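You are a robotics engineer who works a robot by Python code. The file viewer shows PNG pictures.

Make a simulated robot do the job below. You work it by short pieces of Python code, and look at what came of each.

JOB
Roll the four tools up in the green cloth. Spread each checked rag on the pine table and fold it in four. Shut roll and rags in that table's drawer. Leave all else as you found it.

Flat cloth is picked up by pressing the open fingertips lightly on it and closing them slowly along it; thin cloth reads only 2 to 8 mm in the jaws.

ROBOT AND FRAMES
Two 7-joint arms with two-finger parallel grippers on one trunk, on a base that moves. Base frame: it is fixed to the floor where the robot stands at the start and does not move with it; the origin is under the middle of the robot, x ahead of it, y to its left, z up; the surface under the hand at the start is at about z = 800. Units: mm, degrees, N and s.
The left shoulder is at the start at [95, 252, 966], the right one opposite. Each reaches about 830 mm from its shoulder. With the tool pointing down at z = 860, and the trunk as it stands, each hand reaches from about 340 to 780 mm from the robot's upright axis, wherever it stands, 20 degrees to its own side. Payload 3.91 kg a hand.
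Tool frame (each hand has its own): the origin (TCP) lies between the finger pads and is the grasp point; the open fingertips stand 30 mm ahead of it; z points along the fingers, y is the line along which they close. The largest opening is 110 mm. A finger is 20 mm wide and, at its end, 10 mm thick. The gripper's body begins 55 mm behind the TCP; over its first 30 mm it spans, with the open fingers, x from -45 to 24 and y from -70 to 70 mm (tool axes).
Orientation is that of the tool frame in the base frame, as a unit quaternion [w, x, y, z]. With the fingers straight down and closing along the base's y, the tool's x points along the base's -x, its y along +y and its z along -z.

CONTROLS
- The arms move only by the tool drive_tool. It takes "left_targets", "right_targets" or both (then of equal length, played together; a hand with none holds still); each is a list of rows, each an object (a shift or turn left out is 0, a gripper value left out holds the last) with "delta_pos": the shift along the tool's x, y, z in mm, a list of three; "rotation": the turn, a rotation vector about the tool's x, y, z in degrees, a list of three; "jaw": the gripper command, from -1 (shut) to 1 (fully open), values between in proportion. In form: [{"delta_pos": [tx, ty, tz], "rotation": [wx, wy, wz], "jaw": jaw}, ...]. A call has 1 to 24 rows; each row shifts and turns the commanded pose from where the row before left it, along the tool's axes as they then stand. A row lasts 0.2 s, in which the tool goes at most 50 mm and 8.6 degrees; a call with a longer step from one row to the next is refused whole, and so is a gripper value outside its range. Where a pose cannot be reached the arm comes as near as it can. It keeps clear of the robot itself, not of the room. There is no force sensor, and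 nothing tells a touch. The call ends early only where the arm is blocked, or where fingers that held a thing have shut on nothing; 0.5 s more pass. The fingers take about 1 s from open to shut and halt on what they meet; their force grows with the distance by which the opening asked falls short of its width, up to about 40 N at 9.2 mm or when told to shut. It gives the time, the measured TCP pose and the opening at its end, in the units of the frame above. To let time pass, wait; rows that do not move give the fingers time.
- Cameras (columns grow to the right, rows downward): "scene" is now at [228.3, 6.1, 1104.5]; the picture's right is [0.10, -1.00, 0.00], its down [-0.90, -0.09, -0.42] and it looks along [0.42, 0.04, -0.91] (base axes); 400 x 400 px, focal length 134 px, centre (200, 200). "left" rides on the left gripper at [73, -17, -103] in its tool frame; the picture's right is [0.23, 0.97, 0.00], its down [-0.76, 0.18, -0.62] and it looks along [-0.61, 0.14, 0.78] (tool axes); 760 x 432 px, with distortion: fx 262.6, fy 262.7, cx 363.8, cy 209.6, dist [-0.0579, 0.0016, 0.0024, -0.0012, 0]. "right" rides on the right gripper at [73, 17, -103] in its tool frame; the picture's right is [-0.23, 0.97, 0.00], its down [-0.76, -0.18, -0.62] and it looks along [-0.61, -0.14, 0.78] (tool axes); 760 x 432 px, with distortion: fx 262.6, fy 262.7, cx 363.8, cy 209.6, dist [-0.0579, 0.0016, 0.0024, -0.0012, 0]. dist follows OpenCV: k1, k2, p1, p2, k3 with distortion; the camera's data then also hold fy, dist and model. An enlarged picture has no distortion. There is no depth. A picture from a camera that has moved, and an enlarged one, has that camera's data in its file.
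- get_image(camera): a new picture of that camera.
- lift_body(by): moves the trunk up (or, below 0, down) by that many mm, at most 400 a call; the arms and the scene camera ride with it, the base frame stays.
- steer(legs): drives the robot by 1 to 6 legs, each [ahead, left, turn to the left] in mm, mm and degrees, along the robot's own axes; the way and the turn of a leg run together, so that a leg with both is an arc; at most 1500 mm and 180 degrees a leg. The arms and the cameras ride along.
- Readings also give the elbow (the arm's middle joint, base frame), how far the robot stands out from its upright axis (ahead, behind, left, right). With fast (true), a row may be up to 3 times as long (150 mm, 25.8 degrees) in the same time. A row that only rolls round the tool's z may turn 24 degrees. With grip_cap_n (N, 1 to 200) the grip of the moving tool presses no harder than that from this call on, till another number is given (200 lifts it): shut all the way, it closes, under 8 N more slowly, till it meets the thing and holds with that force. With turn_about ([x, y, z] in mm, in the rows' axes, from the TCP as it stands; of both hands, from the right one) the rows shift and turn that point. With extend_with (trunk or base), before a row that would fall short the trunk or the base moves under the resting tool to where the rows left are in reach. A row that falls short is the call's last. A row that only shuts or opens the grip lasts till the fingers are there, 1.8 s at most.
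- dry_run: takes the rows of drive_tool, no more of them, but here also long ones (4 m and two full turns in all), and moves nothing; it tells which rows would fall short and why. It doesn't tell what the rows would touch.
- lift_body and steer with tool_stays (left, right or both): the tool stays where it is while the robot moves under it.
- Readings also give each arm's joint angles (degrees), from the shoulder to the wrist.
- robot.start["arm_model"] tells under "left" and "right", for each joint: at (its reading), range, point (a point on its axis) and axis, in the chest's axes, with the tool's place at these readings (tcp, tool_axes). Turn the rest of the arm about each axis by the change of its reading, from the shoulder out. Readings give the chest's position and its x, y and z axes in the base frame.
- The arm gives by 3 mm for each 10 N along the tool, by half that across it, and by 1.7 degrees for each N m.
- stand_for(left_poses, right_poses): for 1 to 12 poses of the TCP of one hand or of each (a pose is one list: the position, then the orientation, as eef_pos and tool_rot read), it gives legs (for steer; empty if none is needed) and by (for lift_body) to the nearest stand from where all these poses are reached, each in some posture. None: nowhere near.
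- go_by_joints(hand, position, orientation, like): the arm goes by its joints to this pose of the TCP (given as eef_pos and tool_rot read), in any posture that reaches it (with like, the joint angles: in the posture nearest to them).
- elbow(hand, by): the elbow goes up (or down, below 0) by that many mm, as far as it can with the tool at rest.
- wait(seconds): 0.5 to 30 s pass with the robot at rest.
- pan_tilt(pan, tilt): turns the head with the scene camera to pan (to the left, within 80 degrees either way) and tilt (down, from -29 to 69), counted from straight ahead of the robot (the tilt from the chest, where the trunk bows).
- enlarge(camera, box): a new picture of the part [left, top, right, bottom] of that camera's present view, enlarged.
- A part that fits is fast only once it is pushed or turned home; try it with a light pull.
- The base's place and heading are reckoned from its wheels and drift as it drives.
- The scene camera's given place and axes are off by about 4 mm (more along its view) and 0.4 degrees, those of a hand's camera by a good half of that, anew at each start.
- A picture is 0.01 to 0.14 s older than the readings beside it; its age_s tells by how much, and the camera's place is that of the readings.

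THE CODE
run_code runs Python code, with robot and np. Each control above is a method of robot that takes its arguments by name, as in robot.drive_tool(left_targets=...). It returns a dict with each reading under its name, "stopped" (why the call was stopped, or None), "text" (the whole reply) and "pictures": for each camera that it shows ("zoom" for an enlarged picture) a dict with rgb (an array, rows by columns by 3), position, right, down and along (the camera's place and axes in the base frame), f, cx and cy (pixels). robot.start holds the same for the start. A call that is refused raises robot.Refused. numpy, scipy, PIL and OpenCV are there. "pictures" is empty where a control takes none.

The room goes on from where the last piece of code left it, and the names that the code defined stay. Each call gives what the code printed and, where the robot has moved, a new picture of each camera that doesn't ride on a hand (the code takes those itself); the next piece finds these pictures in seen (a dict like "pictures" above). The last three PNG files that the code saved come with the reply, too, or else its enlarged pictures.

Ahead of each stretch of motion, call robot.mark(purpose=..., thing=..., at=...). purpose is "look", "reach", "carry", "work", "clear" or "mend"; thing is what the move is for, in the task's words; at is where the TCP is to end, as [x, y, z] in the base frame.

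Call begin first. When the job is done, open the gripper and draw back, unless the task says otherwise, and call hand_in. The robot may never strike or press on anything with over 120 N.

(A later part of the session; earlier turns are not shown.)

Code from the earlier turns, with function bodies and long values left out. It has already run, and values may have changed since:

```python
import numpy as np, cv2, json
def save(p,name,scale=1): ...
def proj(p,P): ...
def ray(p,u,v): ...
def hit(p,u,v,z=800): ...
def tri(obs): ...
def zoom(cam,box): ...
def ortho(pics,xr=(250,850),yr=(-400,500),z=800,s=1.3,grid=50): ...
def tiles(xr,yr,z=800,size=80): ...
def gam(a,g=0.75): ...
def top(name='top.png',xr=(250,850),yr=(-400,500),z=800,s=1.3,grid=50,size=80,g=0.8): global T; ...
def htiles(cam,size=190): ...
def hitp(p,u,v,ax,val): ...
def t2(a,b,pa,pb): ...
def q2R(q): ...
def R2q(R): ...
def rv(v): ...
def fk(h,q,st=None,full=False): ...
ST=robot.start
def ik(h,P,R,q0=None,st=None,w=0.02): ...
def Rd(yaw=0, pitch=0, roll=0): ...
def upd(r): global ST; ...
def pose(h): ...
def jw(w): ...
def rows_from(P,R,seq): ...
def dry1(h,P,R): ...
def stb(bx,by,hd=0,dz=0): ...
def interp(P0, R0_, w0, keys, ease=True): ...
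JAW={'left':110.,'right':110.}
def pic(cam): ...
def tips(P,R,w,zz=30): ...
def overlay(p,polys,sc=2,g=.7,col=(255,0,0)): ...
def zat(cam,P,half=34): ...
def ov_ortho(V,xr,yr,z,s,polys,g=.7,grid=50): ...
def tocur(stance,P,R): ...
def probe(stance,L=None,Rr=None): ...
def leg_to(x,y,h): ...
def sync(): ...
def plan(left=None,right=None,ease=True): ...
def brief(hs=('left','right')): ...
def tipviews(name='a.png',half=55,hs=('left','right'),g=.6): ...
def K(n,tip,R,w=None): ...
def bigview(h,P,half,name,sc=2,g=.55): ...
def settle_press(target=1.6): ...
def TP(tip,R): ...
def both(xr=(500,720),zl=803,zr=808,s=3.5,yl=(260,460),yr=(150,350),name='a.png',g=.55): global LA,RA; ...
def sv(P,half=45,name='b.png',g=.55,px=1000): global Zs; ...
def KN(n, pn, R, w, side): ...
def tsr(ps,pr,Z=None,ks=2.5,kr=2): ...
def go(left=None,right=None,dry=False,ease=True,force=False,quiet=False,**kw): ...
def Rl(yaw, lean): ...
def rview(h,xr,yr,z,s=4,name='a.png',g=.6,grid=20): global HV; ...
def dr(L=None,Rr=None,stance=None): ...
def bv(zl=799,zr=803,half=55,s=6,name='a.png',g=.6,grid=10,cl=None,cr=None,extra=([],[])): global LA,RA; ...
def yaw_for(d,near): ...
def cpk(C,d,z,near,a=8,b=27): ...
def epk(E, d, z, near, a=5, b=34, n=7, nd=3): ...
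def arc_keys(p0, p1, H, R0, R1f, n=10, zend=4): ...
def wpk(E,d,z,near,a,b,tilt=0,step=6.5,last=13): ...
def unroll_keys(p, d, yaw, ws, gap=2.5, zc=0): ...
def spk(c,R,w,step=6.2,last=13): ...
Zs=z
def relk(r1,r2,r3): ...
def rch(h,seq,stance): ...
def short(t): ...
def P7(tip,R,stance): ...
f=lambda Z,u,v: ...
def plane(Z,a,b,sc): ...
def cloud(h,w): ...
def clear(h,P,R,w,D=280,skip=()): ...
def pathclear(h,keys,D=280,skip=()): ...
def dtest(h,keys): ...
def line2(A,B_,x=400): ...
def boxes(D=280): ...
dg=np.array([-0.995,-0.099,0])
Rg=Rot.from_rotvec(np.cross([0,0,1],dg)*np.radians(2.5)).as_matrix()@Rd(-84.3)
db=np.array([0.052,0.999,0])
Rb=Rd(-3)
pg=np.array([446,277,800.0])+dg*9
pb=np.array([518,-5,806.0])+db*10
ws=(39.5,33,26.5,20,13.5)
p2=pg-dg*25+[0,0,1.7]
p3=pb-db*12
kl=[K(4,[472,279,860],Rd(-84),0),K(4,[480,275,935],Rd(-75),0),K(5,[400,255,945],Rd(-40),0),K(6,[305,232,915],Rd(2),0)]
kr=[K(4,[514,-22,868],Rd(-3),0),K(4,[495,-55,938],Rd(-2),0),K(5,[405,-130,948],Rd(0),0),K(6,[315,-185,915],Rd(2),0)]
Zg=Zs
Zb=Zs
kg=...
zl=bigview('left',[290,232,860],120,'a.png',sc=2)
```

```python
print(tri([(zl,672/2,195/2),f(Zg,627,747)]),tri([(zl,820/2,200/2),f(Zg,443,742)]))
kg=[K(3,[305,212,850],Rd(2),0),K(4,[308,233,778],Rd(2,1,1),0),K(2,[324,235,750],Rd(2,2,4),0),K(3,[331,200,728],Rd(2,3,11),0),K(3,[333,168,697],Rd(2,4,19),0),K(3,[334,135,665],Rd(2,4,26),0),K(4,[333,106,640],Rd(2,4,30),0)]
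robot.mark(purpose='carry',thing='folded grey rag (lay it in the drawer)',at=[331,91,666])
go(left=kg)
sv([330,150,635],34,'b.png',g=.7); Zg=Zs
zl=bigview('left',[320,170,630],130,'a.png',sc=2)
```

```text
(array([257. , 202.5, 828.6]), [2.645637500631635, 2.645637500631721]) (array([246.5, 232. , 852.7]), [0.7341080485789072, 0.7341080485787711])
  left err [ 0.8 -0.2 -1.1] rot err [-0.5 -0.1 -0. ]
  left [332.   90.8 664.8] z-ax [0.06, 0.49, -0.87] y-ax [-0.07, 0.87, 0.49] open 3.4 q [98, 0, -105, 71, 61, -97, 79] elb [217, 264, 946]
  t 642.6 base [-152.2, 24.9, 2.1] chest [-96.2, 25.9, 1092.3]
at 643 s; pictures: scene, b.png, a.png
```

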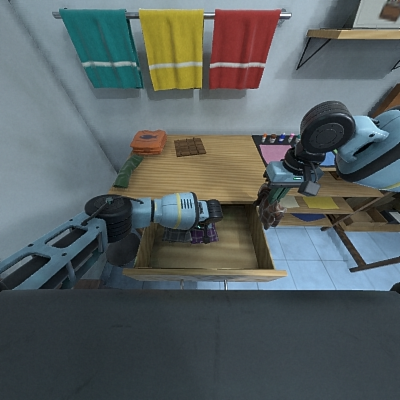

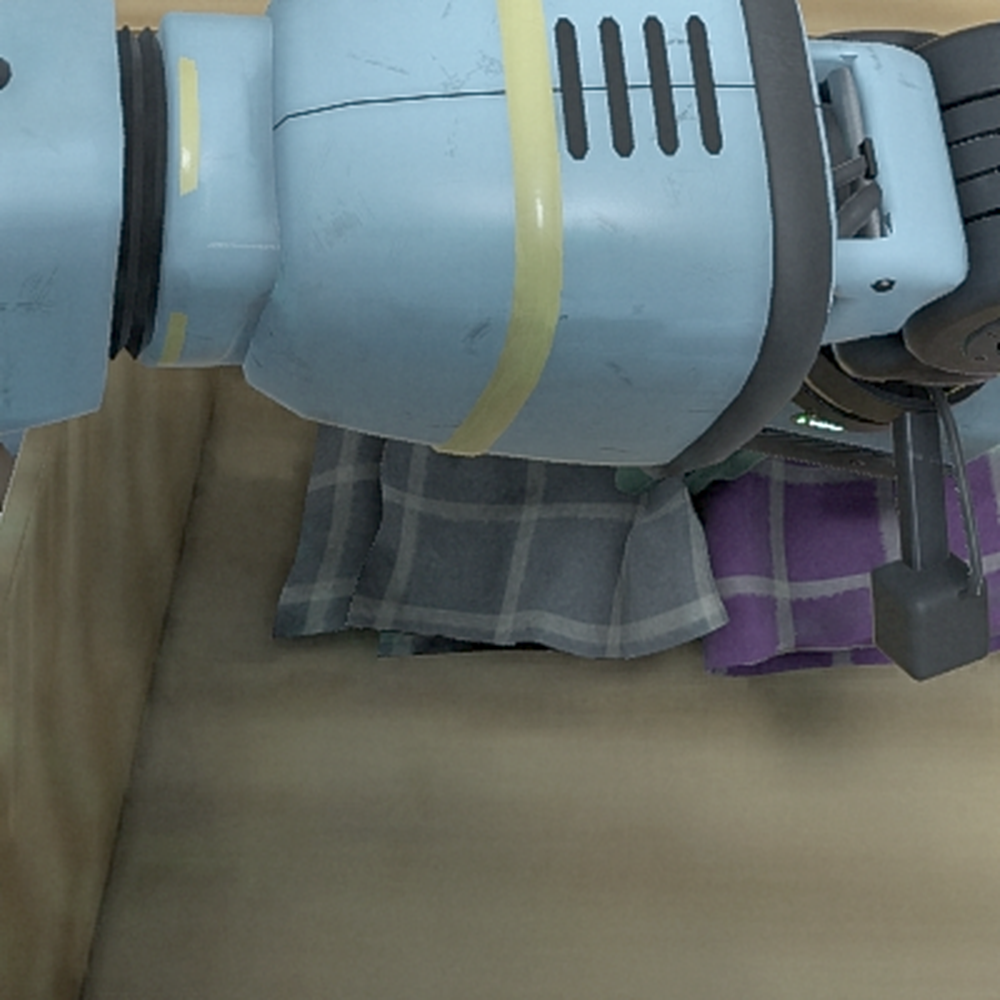

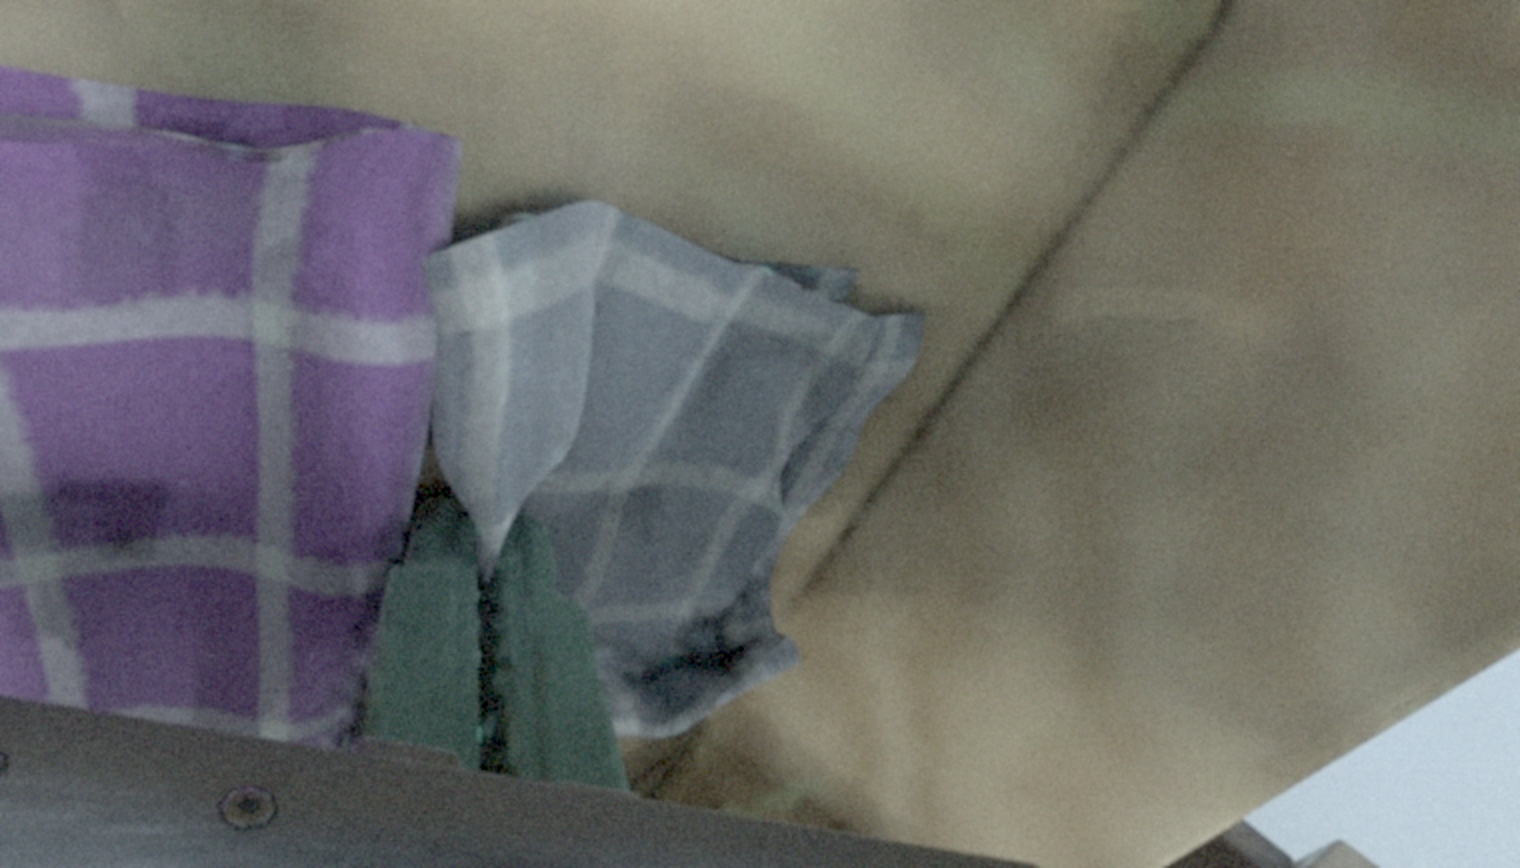

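```python
R=Rd(2,4,30); JAW['left']=3.4
pn=np.array([333,106,640])-R[:,1]*1.7; s=(0,1,0)
kl=[KN(1,pn,R,13,s),KN(1,pn+[0,0,0.5],R,20,s),KN(1,pn+[0,-2,3],R,25,s),KN(2,pn+[-1,-13,16],Rd(2,4,28),26,s),KN(2,pn+[-3,-26,40],Rd(2,4,23),26,s),
    K(4,[322,115,770],Rd(2,3,10),36),K(4,[345,230,870],Rd(2,0,0),50)]
kl2=[K(5,[470,375,895],Rd(1),60)]
print(dtest('left',kl+kl2)); print(pathclear('left',kl+kl2))
robot.mark(purpose='clear',thing='folded grey rag',at=[470,375,925])
go(left=kl+kl2)
sv([350,150,635],30,'b.png',g=.7); Zg=Zs
rview('left',(420,720),(320,490),815,s=3.3,name='a.png',grid=20)
```

```text
OK
[('to', 22), ('to', 23), ('to', 23), ('to', 23), ('to', 23), ('to', 23), ('to', 23), ('to', 23), ('to', 24), ('to', 30), ('to', 51), ('to', 55), ('to', 55), ('to', 67), ('to', 77), ('to', 79), ('to', 85), ('to', 90), ('to', 94), ('to', 95)]
  stretched 1.15 rows 23
  left err [-0.3  0.6 -2.2] rot err [-0.5 -0.1 -0.2]
  left [469.7 375.6 922.8] z-ax [0.0, -0.01, -1.0] y-ax [-0.01, 1.0, -0.01] open 60.5 q [118, 39, -78, 67, 84, -98, 26] elb [180, 477, 1072]
  t 647.9 base [-152.2, 24.9, 2.1] chest [-96.2, 26.1, 1092.4]
at 648 s; pictures: scene, b.png, a.png
```

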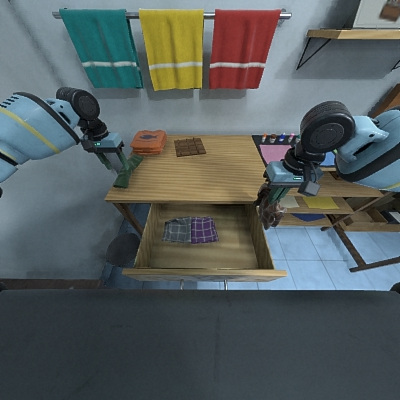

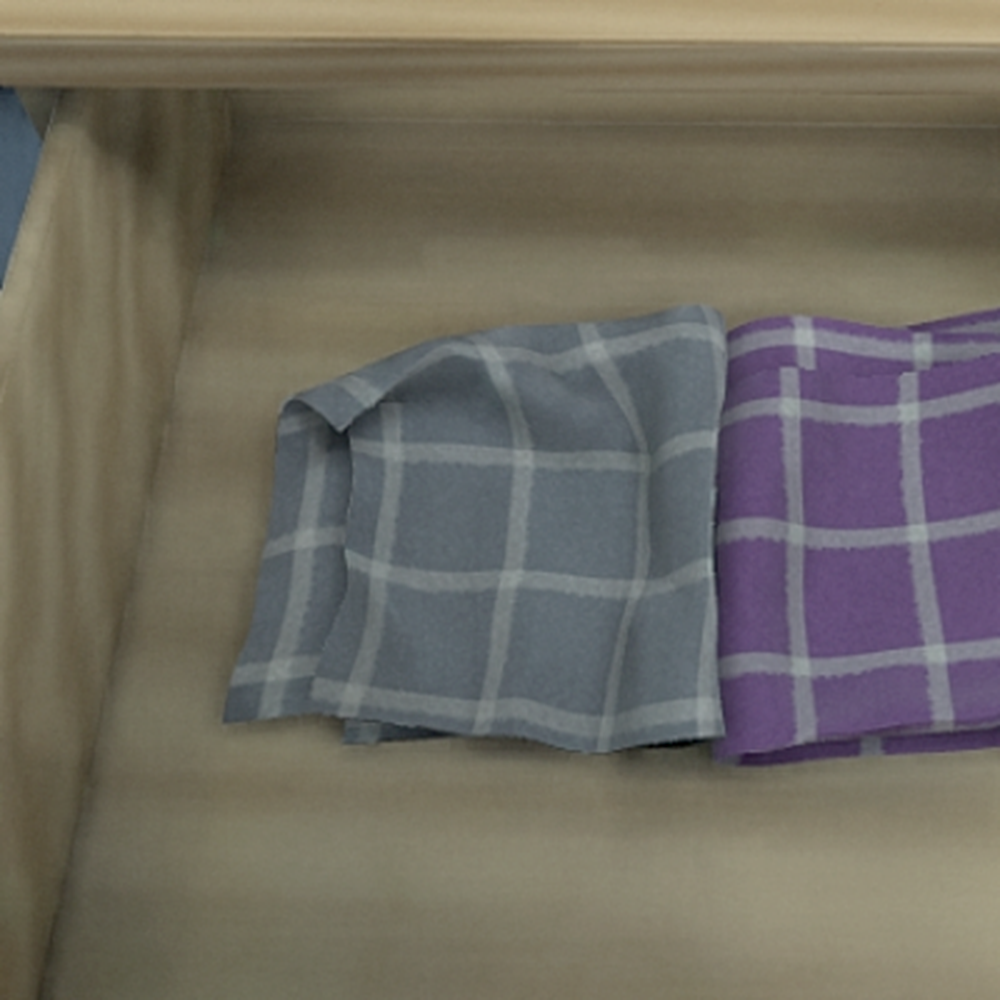

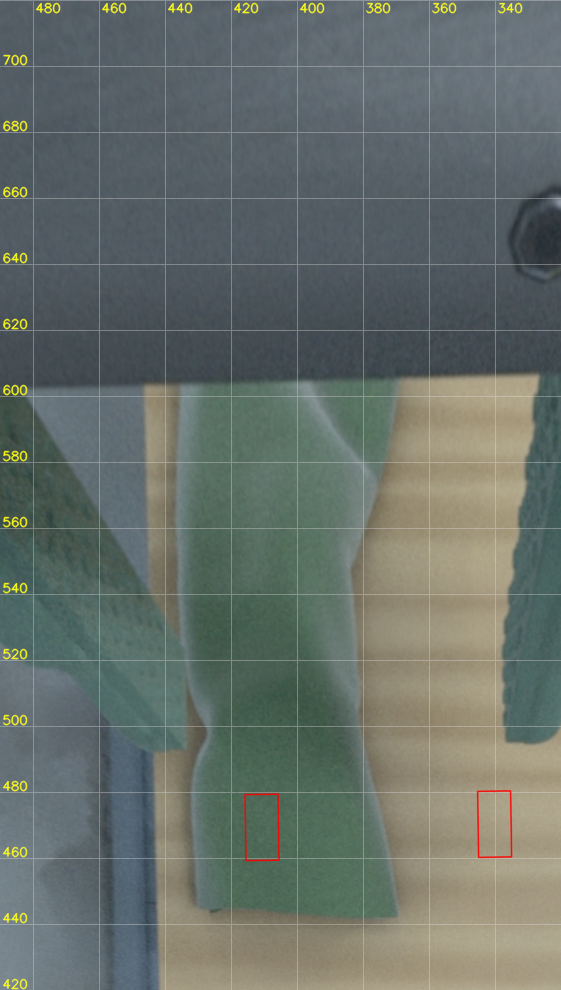

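```python
kb=[K(3,[315,-166,850],Rd(2),0),K(4,[319,-178,775],Rd(2,1,-1),0),K(2,[333,-183,742],Rd(2,2,-4),0),K(3,[339,-151,722],Rd(2,3,-11),0),K(3,[341,-119,694],Rd(2,4,-19),0),K(3,[342,-87,666],Rd(2,4,-26),0),K(4,[341,-58,644],Rd(2,4,-30),0)]
print(dtest('right',kb)); pc=pathclear('right',kb); print(pc)
assert min(v for k,v in pc)>3
robot.mark(purpose='carry',thing='folded brown rag (lay it in the drawer)',at=[339,-43,670])
go(right=kb)
sv([330,-100,635],34,'b.png',g=.7); Zb=Zs
zr=bigview('right',[330,-110,635],130,'a.png',sc=2)
```

```text
OK
[('to', 126), ('to', 105), ('to', 88), ('to', 78), ('wr', 67), ('wr', 48), ('wr', 31), ('wr', 15), ('wr', 10), ('wr', 15), ('to', 19), ('to', 17), ('to', 16), ('to', 15), ('to', 15), ('to', 15), ('to', 14), ('to', 14), ('to', 14), ('to', 15), ('to', 15), ('to', 15)]
  right err [-2.3  0.  -0.2] rot err [0.3 0.5 0.3]
  right [336.9 -43.  669.7] z-ax [0.06, -0.5, -0.87] y-ax [-0.01, 0.87, -0.5] open 4.1 q [96, 7, -100, 76, 59, -100, 76] elb [232, -224, 939]
  t 652.6 base [-152.2, 25.0, 2.1] chest [-96.2, 26.2, 1092.4]
at 653 s; pictures: scene, b.png, a.png
```

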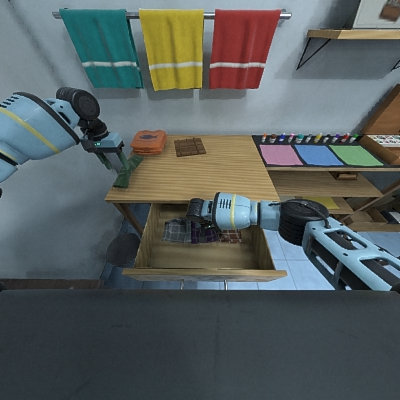

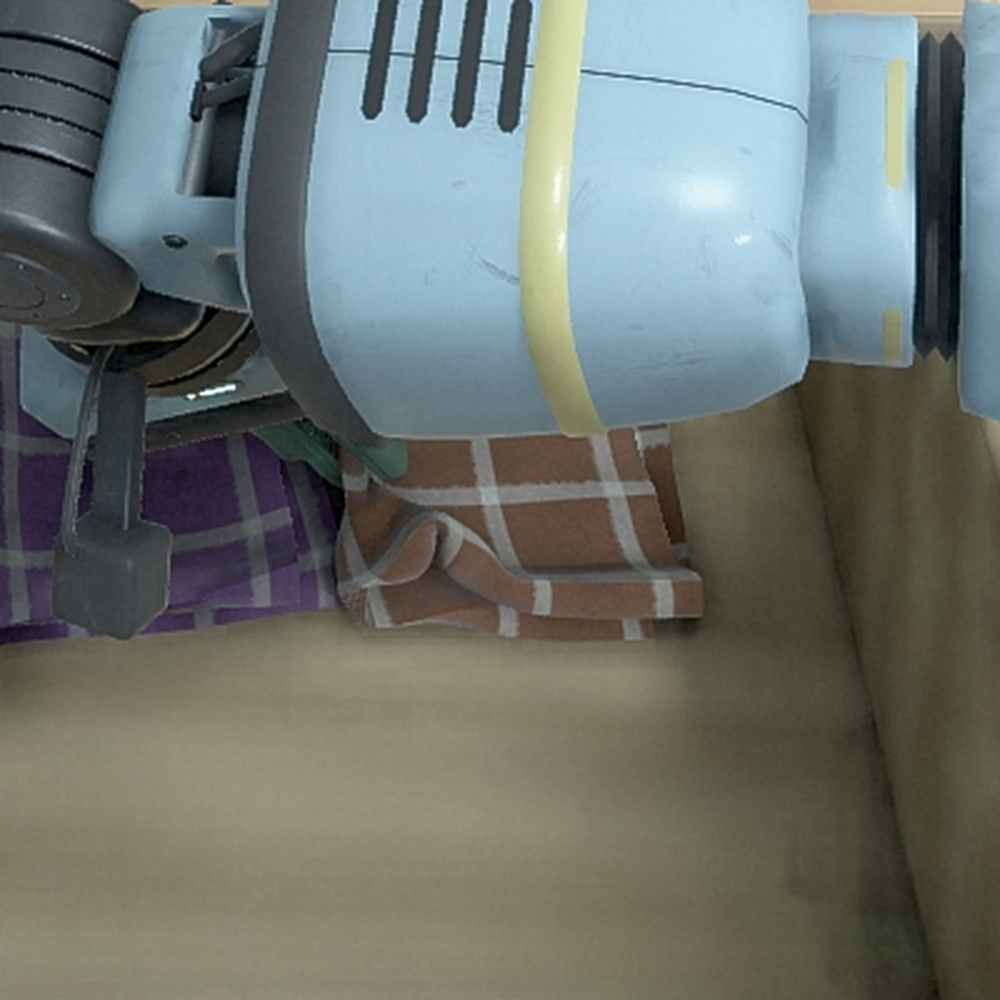

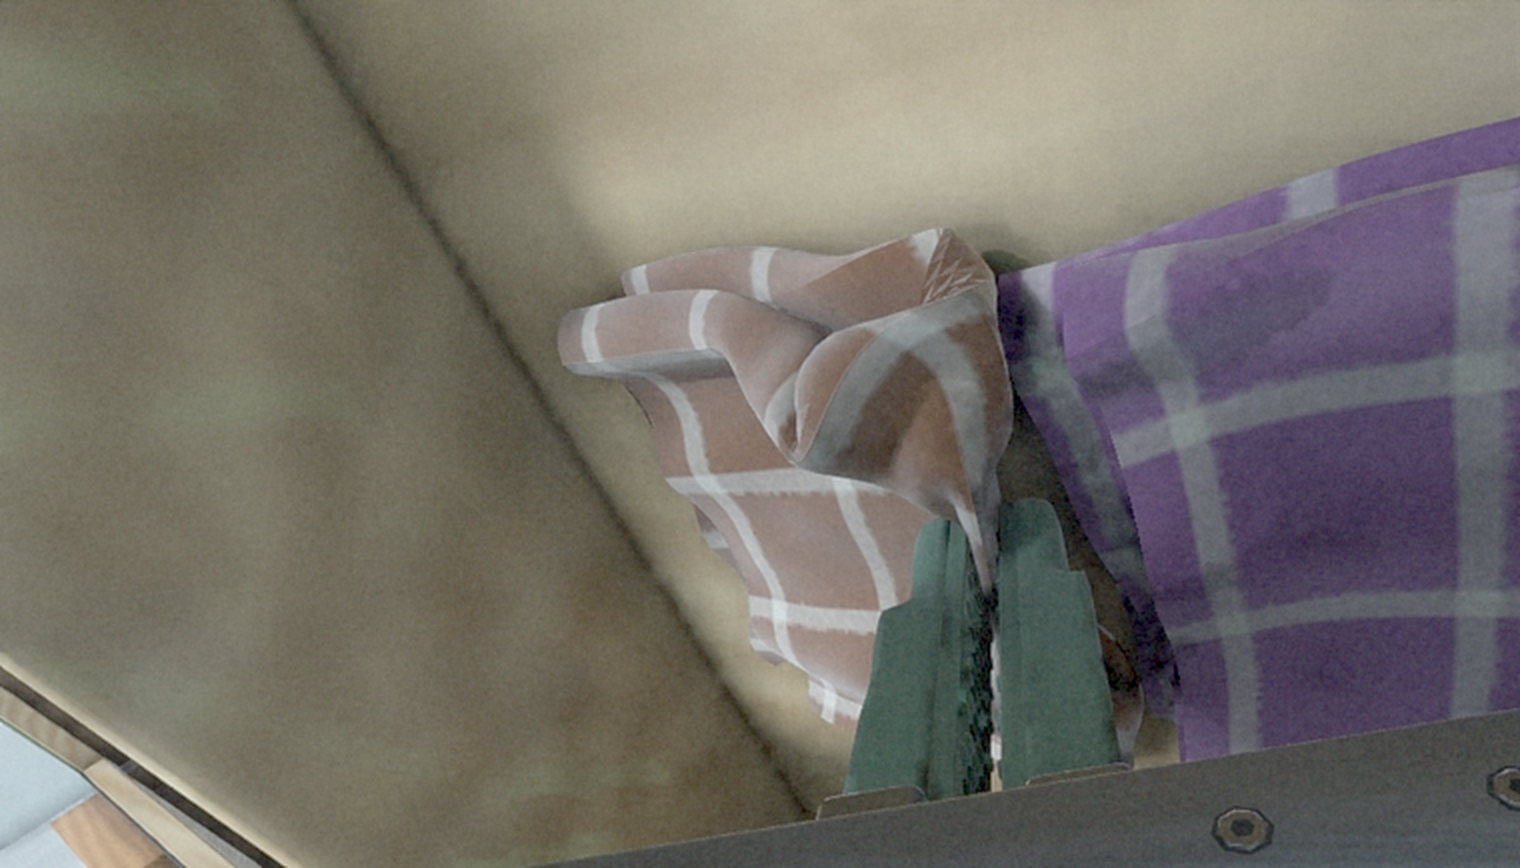

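```python
R=Rd(2,4,-30); JAW['right']=4.1
pn=np.array([340,-58,644])+R[:,1]*2; s=(0,-1,0)
kr=[KN(1,pn,R,13,s),KN(1,pn+[-1,1,0.5],R,20,s),KN(1,pn+[-2,4,3],Rd(2,4,-29),24,s),KN(2,pn+[-3,18,13],Rd(2,4,-26),24,s),KN(2,pn+[-5,32,38],Rd(2,4,-20),24,s),
    K(4,[335,-65,735],Rd(2,3,-8),24),K(3,[340,-105,770],Rd(2,0,0),24)]
print(dtest('right',kr)); print(pathclear('right',kr))
robot.mark(purpose='clear',thing='folded brown rag',at=[340,-105,800])
go(right=kr)
sv([350,-100,635],30,'b.png',g=.7); Zb=Zs
zr=bigview('right',[350,-100,640],85,'a.png',sc=2)
sv([350,150,635],24,'c.png',g=.7); Zg=Zs
```

```text
OK
[('to', 16), ('to', 17), ('to', 18), ('to', 18), ('to', 18), ('to', 19), ('to', 19), ('to', 18), ('to', 18), ('to', 18), ('to', 22), ('to', 33), ('to', 47), ('to', 46)]
  right err [-1.5 -1.   0.4] rot err [0.2 0.2 0.1]
  right [ 338.5 -106.   800.4] z-ax [-0.0, 0.0, -1.0] y-ax [-0.04, 1.0, 0.0] open 24.1 q [102, 36, -82, 106, 75, -91, 68] elb [209, -387, 993]
  t 655.9 base [-152.2, 25.0, 2.1] chest [-96.0, 26.2, 1092.1]
at 656 s; pictures: scene, b.png, a.png, c.png
```

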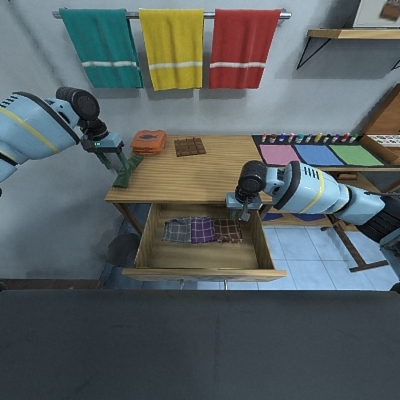

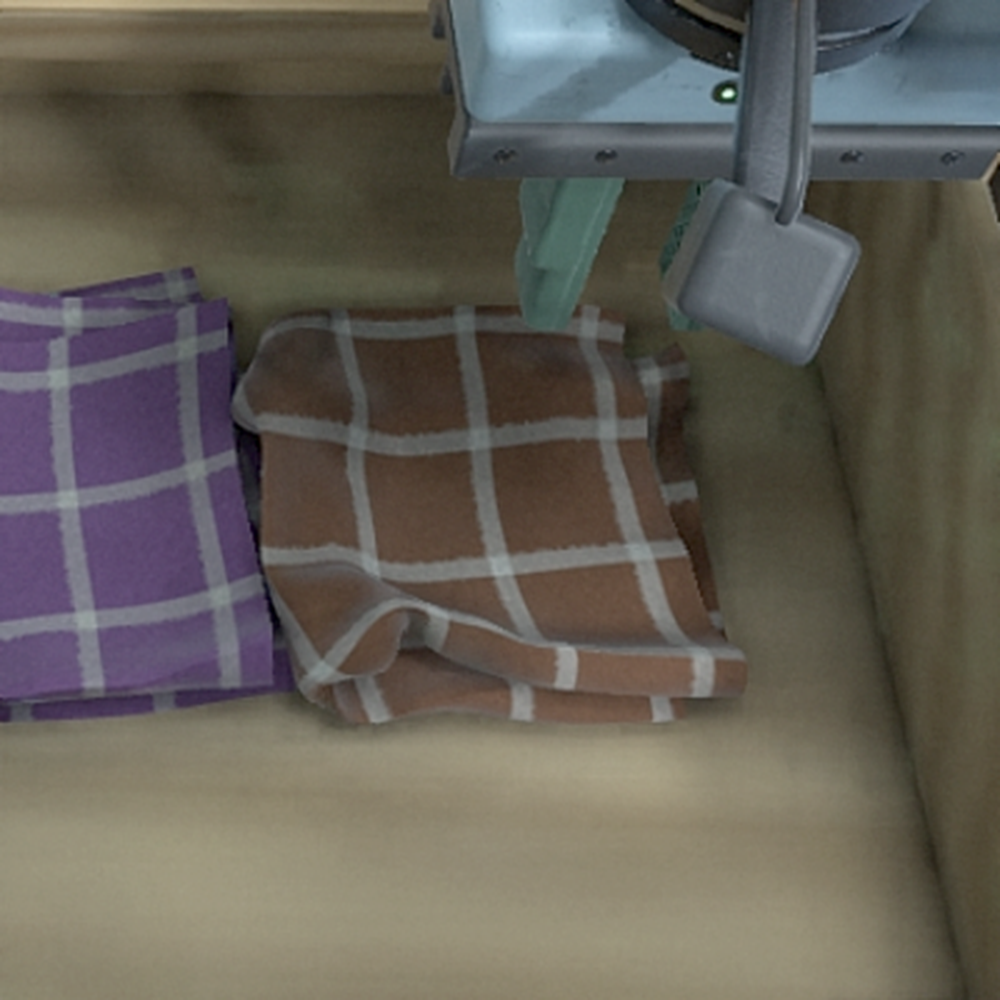

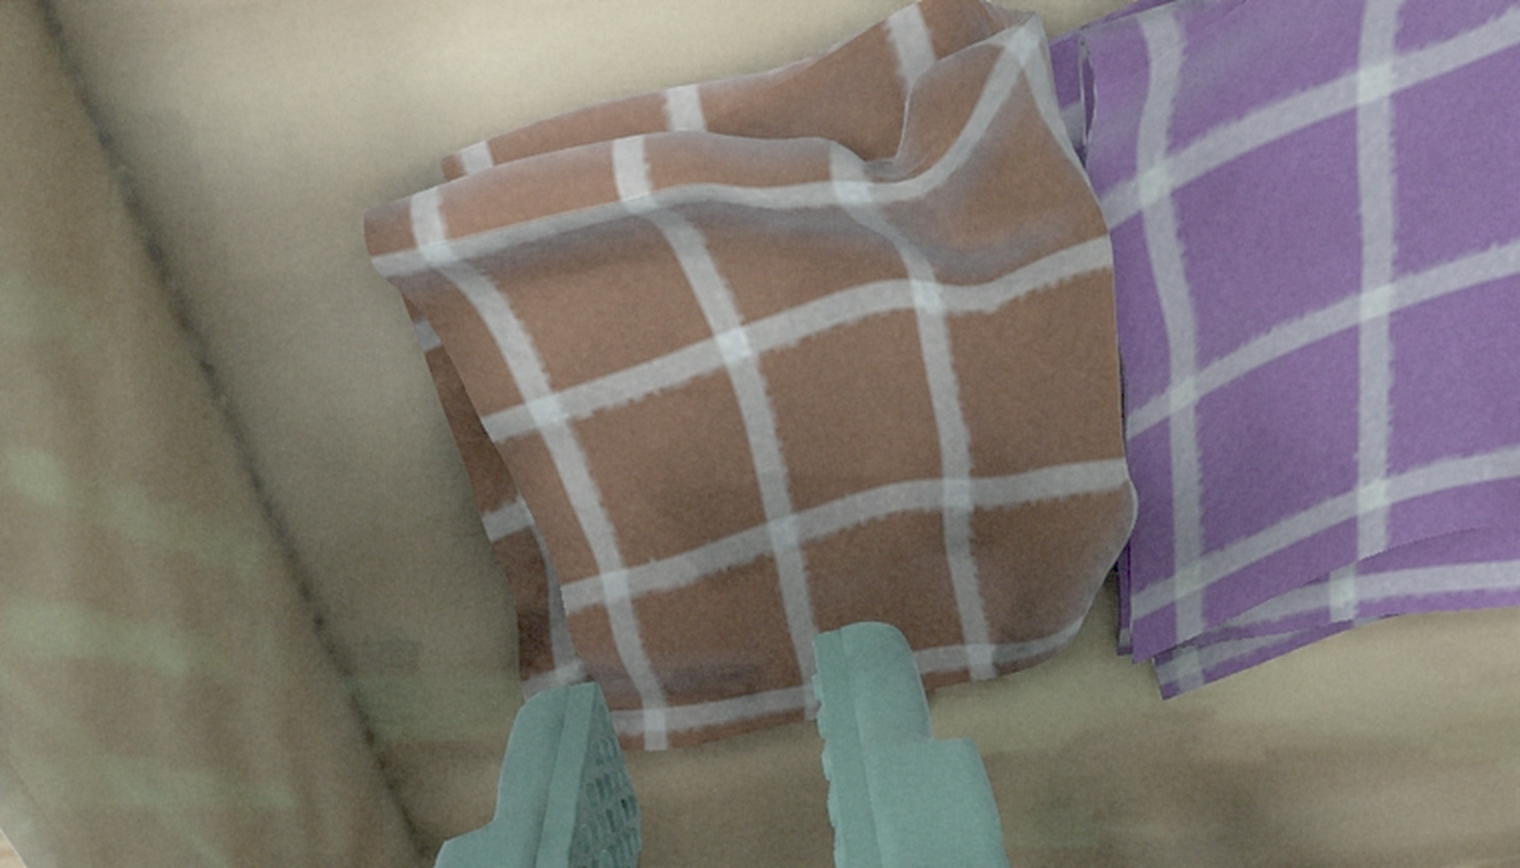

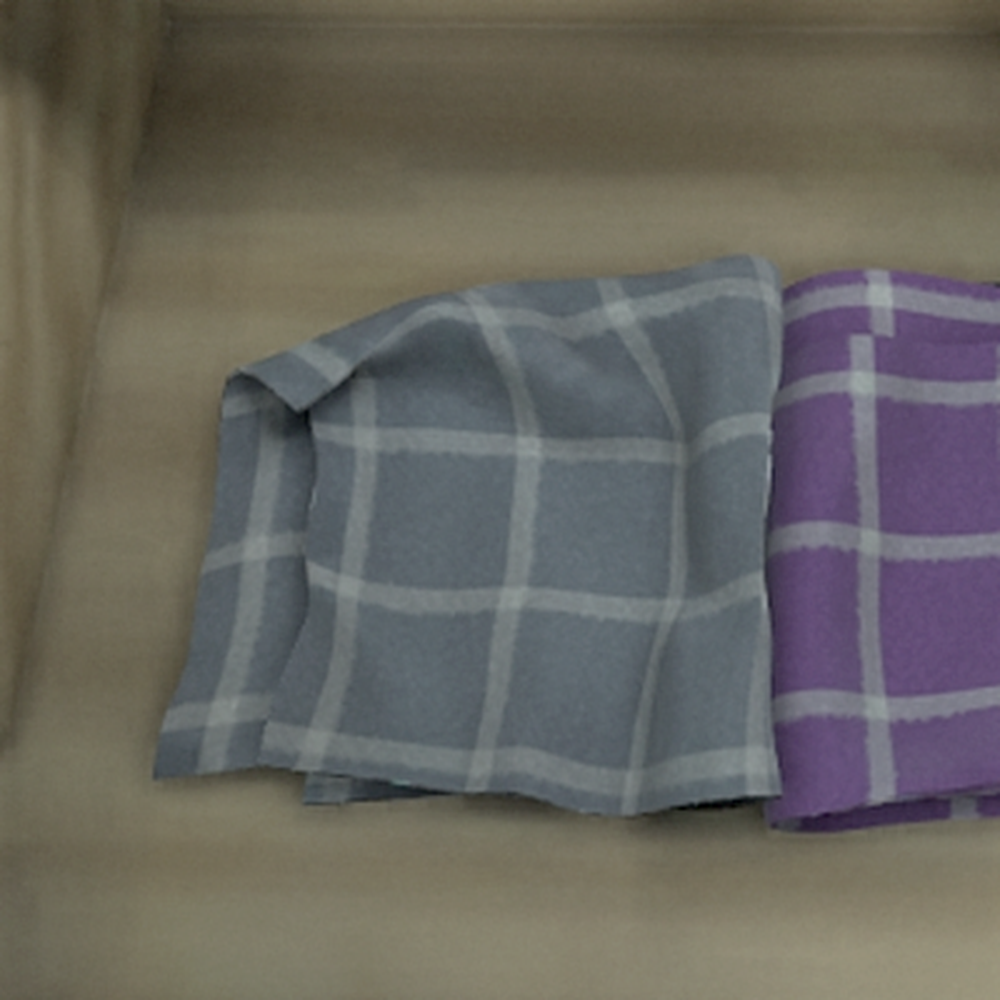

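```python
robot.mark(purpose='reach',thing='the green tool roll',at=[539,409,828])
go(left=[K(5,[539,409,856],Rd(1),62)])
rview('left',(420,700),(340,480),815,s=3.5,name='a.png',grid=20)
zl=bigview('left',[540,409,815],150,'c.png',sc=2)
sv([560,405,815],30,'b.png',g=.6)
```

```text
left err [ 0.7 -0.3 -2.2] rot err [-0.3 -0.3 -0.2]
  left [539.7 408.7 883.8] z-ax [0.01, -0.01, -1.0] y-ax [-0.01, 1.0, -0.01] open 60.5 q [118, 19, -79, 20, 80, -91, -1] elb [232, 372, 1073]
  t 657.9 base [-152.2, 24.9, 2.1] chest [-95.9, 26.0, 1092.1]
at 658 s; pictures: scene, a.png, c.png, b.png
```

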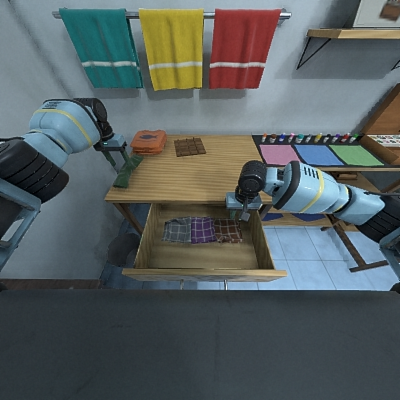

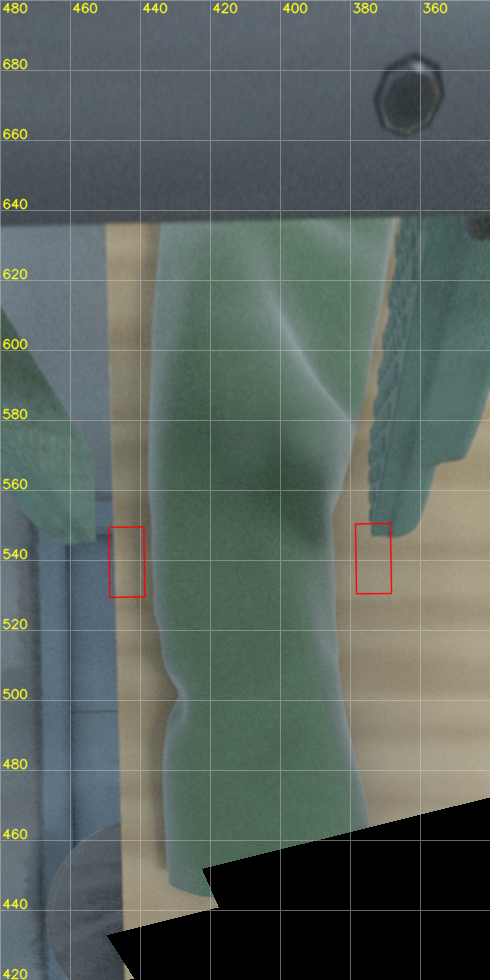

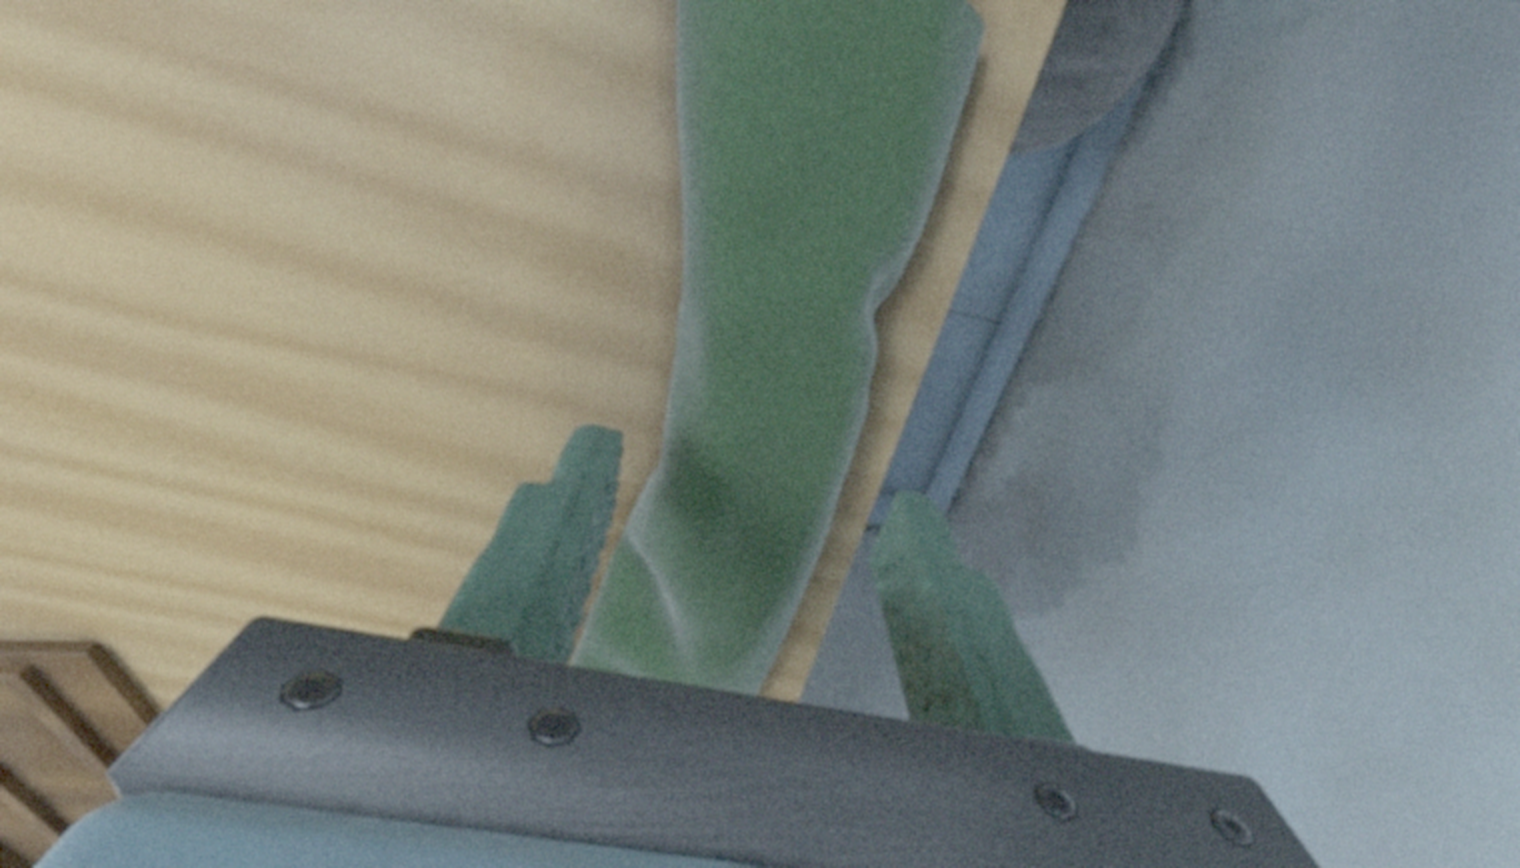

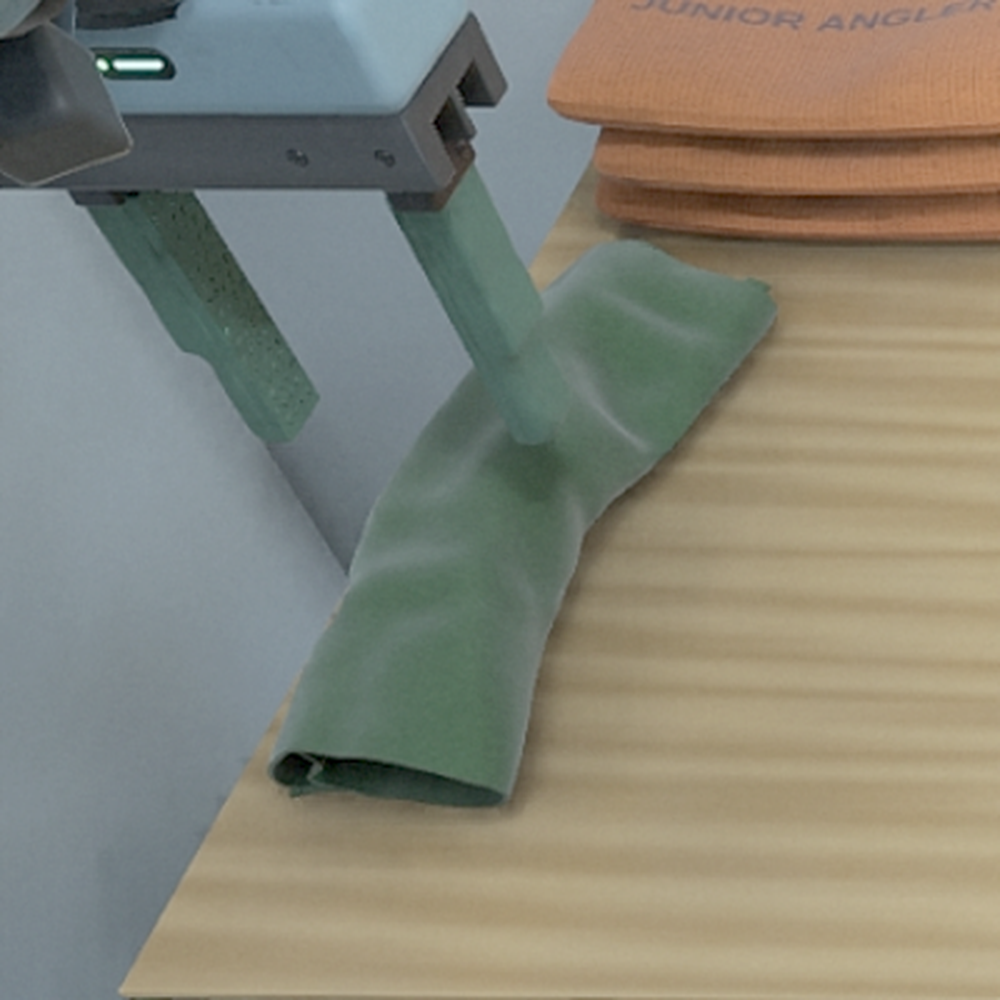

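```python
RG=Rd(1); g=np.array([540,411,798.6])
print(dtest('left',[K(4,g,RG,62),K(3,g+[0,0,40],RG),K(5,[440,330,865],Rd(-20)),K(5,[300,190,860],Rd(-60,-3)),K(4,[228,100,780],Rd(-88,-8)),K(3,[216,92,660],Rd(-88,-10)),K(3,[238,92,626],Rd(-88,-4))]))
for y in (20,-30,-100,-200):
    for yaw,pit,rol in ((2,0,0),(2,-10,0),(2,-15,10),(45,-10,0),(90,-10,0),(2,10,0),(2,-10,-15)):
        R=Rd(yaw,pit,rol); xf=130-(y-30)*0.028
        seq=[((260,(y-106)/2,830),R),((xf-20,y,795),R),((xf-20,y,750),R),((xf+100,y,750),Rd(yaw,pit+15,rol)),((xf+270,y,745),Rd(yaw,35,rol))]
        print(y,(yaw,pit,rol),short(rch('right',seq,None)))
```

```text
('4', 'the arm is stretched', '9.0', '0.0')
20 (2, 0, 0) OK
20 (2, -10, 0) OK
20 (2, -15, 10) OK
20 (45, -10, 0) OK
20 (90, -10, 0) OK
20 (2, 10, 0) OK
20 (2, -10, -15) OK
-30 (2, 0, 0) OK
-30 (2, -10, 0) OK
-30 (2, -15, 10) OK
-30 (45, -10, 0) OK
-30 (90, -10, 0) OK
-30 (2, 10, 0) ('2', 'joint 4 at its end (1 is at the shoulder)', '9.0', '0.0')
-30 (2, -10, -15) OK
-100 (2, 0, 0) ('2, 3', 'joint 4 at its end (1 is at the shoulder)', '33.0', '0.0')
-100 (2, -10, 0) OK
-100 (2, -15, 10) OK
-100 (45, -10, 0) OK
-100 (90, -10, 0) OK
-100 (2, 10, 0) ('2, 3, 4', 'joint 4 at its end (1 is at the shoulder)', '74.0', '0.0')
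-100 (2, -10, -15) OK
-200 (2, 0, 0) ('2, 3, 4', 'joint 4 at its end (1 is at the shoulder)', '65.0', '0.0')
-200 (2, -10, 0) ('2, 3', 'joint 4 at its end (1 is at the shoulder)', '23.0', '0.0')
-200 (2, -15, 10) OK
-200 (45, -10, 0) ('2, 3', 'joint 4 at its end (1 is at the shoulder)', '23.0', '0.0')
-200 (90, -10, 0) ('2, 3', 'joint 4 at its end (1 is at the shoulder)', '23.0', '0.0')
-200 (2, 10, 0) ('2, 3, 4', 'joint 4 at its end (1 is at the shoulder)', '105.0', '0.0')
-200 (2, -10, -15) ('2', 'joint 4 at its end (1 is at the shoulder)', '7.0', '0.0')
at 658 s; pictures: scene
```

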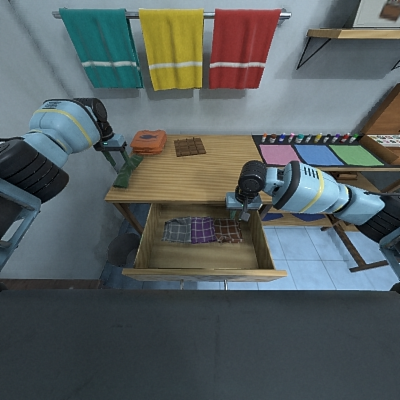

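```python
RC=lambda yaw,p=0: rv([0,-p,0])@rv([0,0,yaw])@Rd(0,3.5)
g=np.array([540,411,799.0])
k_dn=[K(5,g,RC(1),62)]
k_up=[K(5,g+[-6,-3,42],RC(1),0)]
k_carry=[K(7,[440,335,868],RC(-22),0),K(7,[305,195,862],RC(-62,-3),0),K(6,[228,108,775],RC(-88,-9),0),K(6,[216,95,662],RC(-88,-11),0),K(3,[228,95,640],RC(-88,-8),0),K(4,[242,95,629],RC(-88,-3),0)]
print(dtest('left',k_dn+k_up+k_carry)); print(dtest('left',k_dn+k_up))
ks=[(n,p,r_,42 if w==0 else w) for n,p,r_,w in k_dn+k_up+k_carry]
print(pathclear('left',ks))
print([np.round(t.mean(0)) for t in tips(k_carry[-1][1],k_carry[-1][2],58)])
```

```text
OK
OK
[('to', 50), ('to', 36), ('to', 19), ('to', 4), ('to', -2), ('to', 2), ('to', 11), ('to', 22), ('to', 33), ('to', 40), ('to', 46), ('to', 51), ('to', 56), ('to', 61), ('to', 64), ('to', 67), ('to', 67), ('to', 67), ('to', 67), ('to', 66), ('to', 65), ('to', 66), ('to', 71), ('to', 79), ('to', 86), ('to', 93), ('fr', 95), ('fr', 73), ('fr', 55), ('fr', 45), ('fr', 41), ('fr', 36), ('fr', 34), ('fr', 18), ('fr', 10), ('fr', 10), ('fr', 11), ('fr', 14), ('fr', 17), ('fr', 19), ('fr', 22), ('fr', 23), ('fr', 23)]
[array([208.,  94., 631.]), array([276.,  96., 627.])]
at 658 s; pictures: scene
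```

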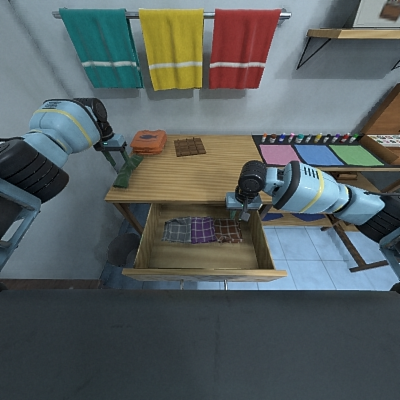

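```python
go(left=k_dn)
zl=bigview('left',[540,411,815],150,'a.png',sc=2)
```

```text
left err [ 1.2 -0.8 -0.3] rot err [-0.  -0.4 -0.2]
  left [539.4 410.2 828.6] z-ax [0.07, 0.0, -1.0] y-ax [-0.01, 1.0, -0.0] open 60.5 q [112, 25, -77, 32, 78, -84, 5] elb [219, 402, 1038]
  t 659.2 base [-152.2, 24.9, 2.1] chest [-96.3, 26.3, 1092.1]
at 659 s; pictures: scene, a.png
```

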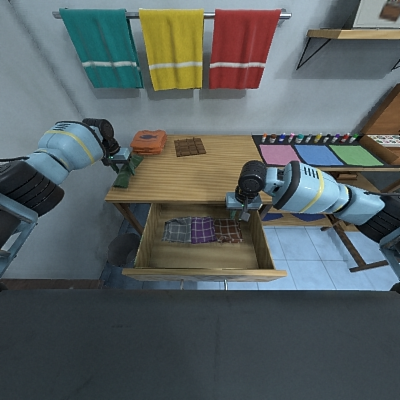

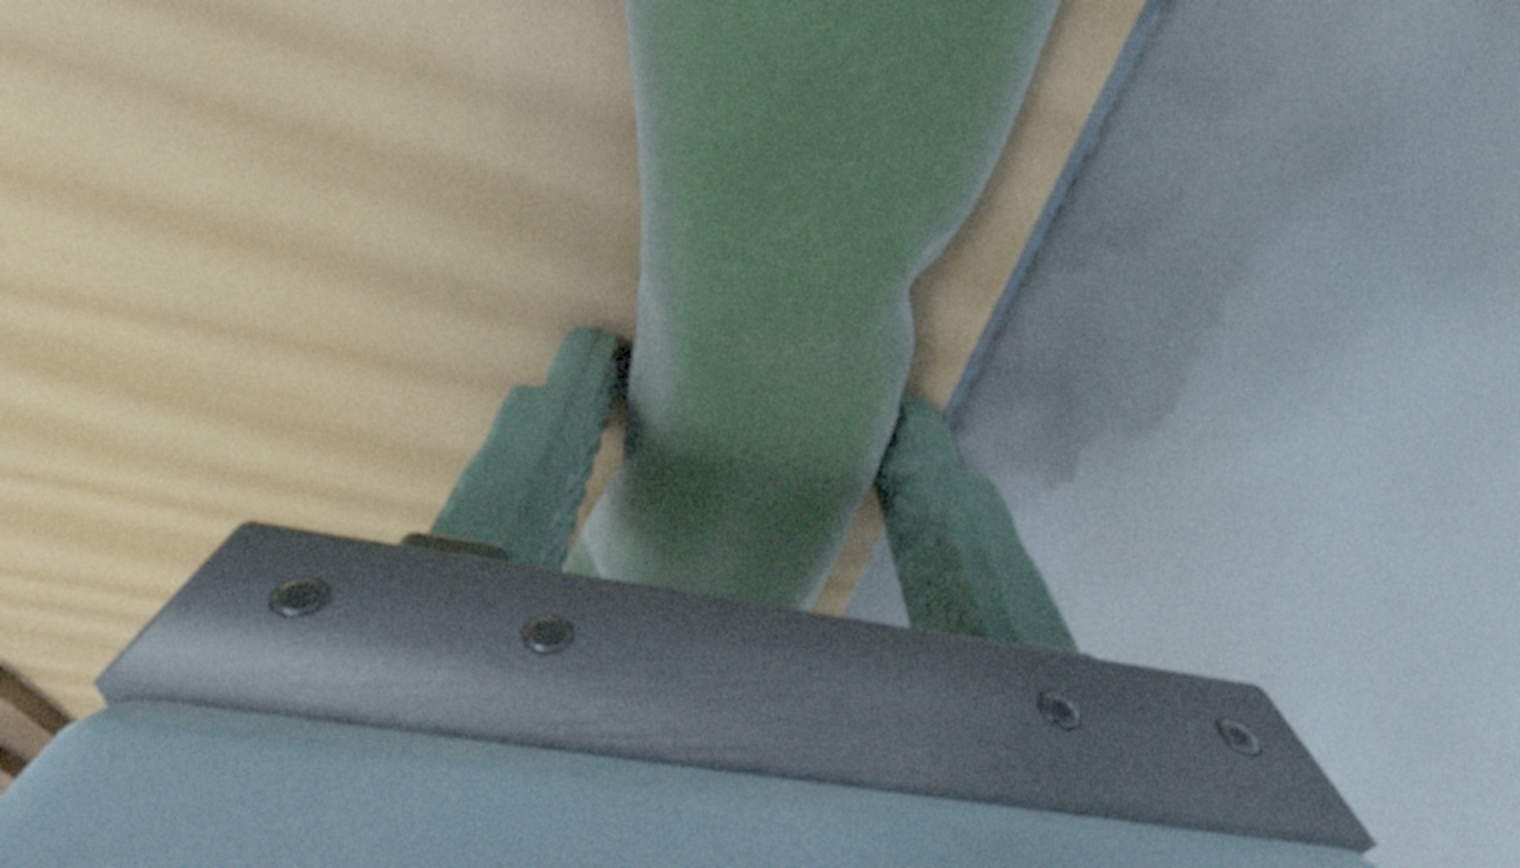

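```python
robot.mark(purpose='carry',thing='the green tool roll (into the drawer)',at=[244,97,659])
g=np.array([540,411,800.7]); JAW['left']=60.5
go(left=[K(1,g,RC(1),60.5),K(1,g,RC(1),0)],ease=False,grip_cap_n=9,quiet=True)
w0=ST['left_opening']; print('grip',w0)
assert 33<w0<50
go(left=[K(5,g+[-6,-4,40],RC(1),0)])
zl=bigview('left',[530,408,850],190,'a.png',sc=2)
sv([550,405,845],30,'b.png',g=.6)
```

```text
left err [ 1.  -0.3 -1.3] rot err [-0.3  0.1 -0.2]
grip 40.5
  left err [ 0.7  0.4 -2.4] rot err [-0.3  0.1 -0.1]
  left [532.9 407.4 868.2] z-ax [0.06, -0.0, -1.0] y-ax [-0.02, 1.0, -0.0] open 40.1 q [116, 28, -80, 39, 81, -87, 9] elb [213, 421, 1058]
  t 662.9 base [-152.2, 25.0, 2.1] chest [-96.0, 26.3, 1092.5]
at 665 s; pictures: scene, a.png, b.png
```

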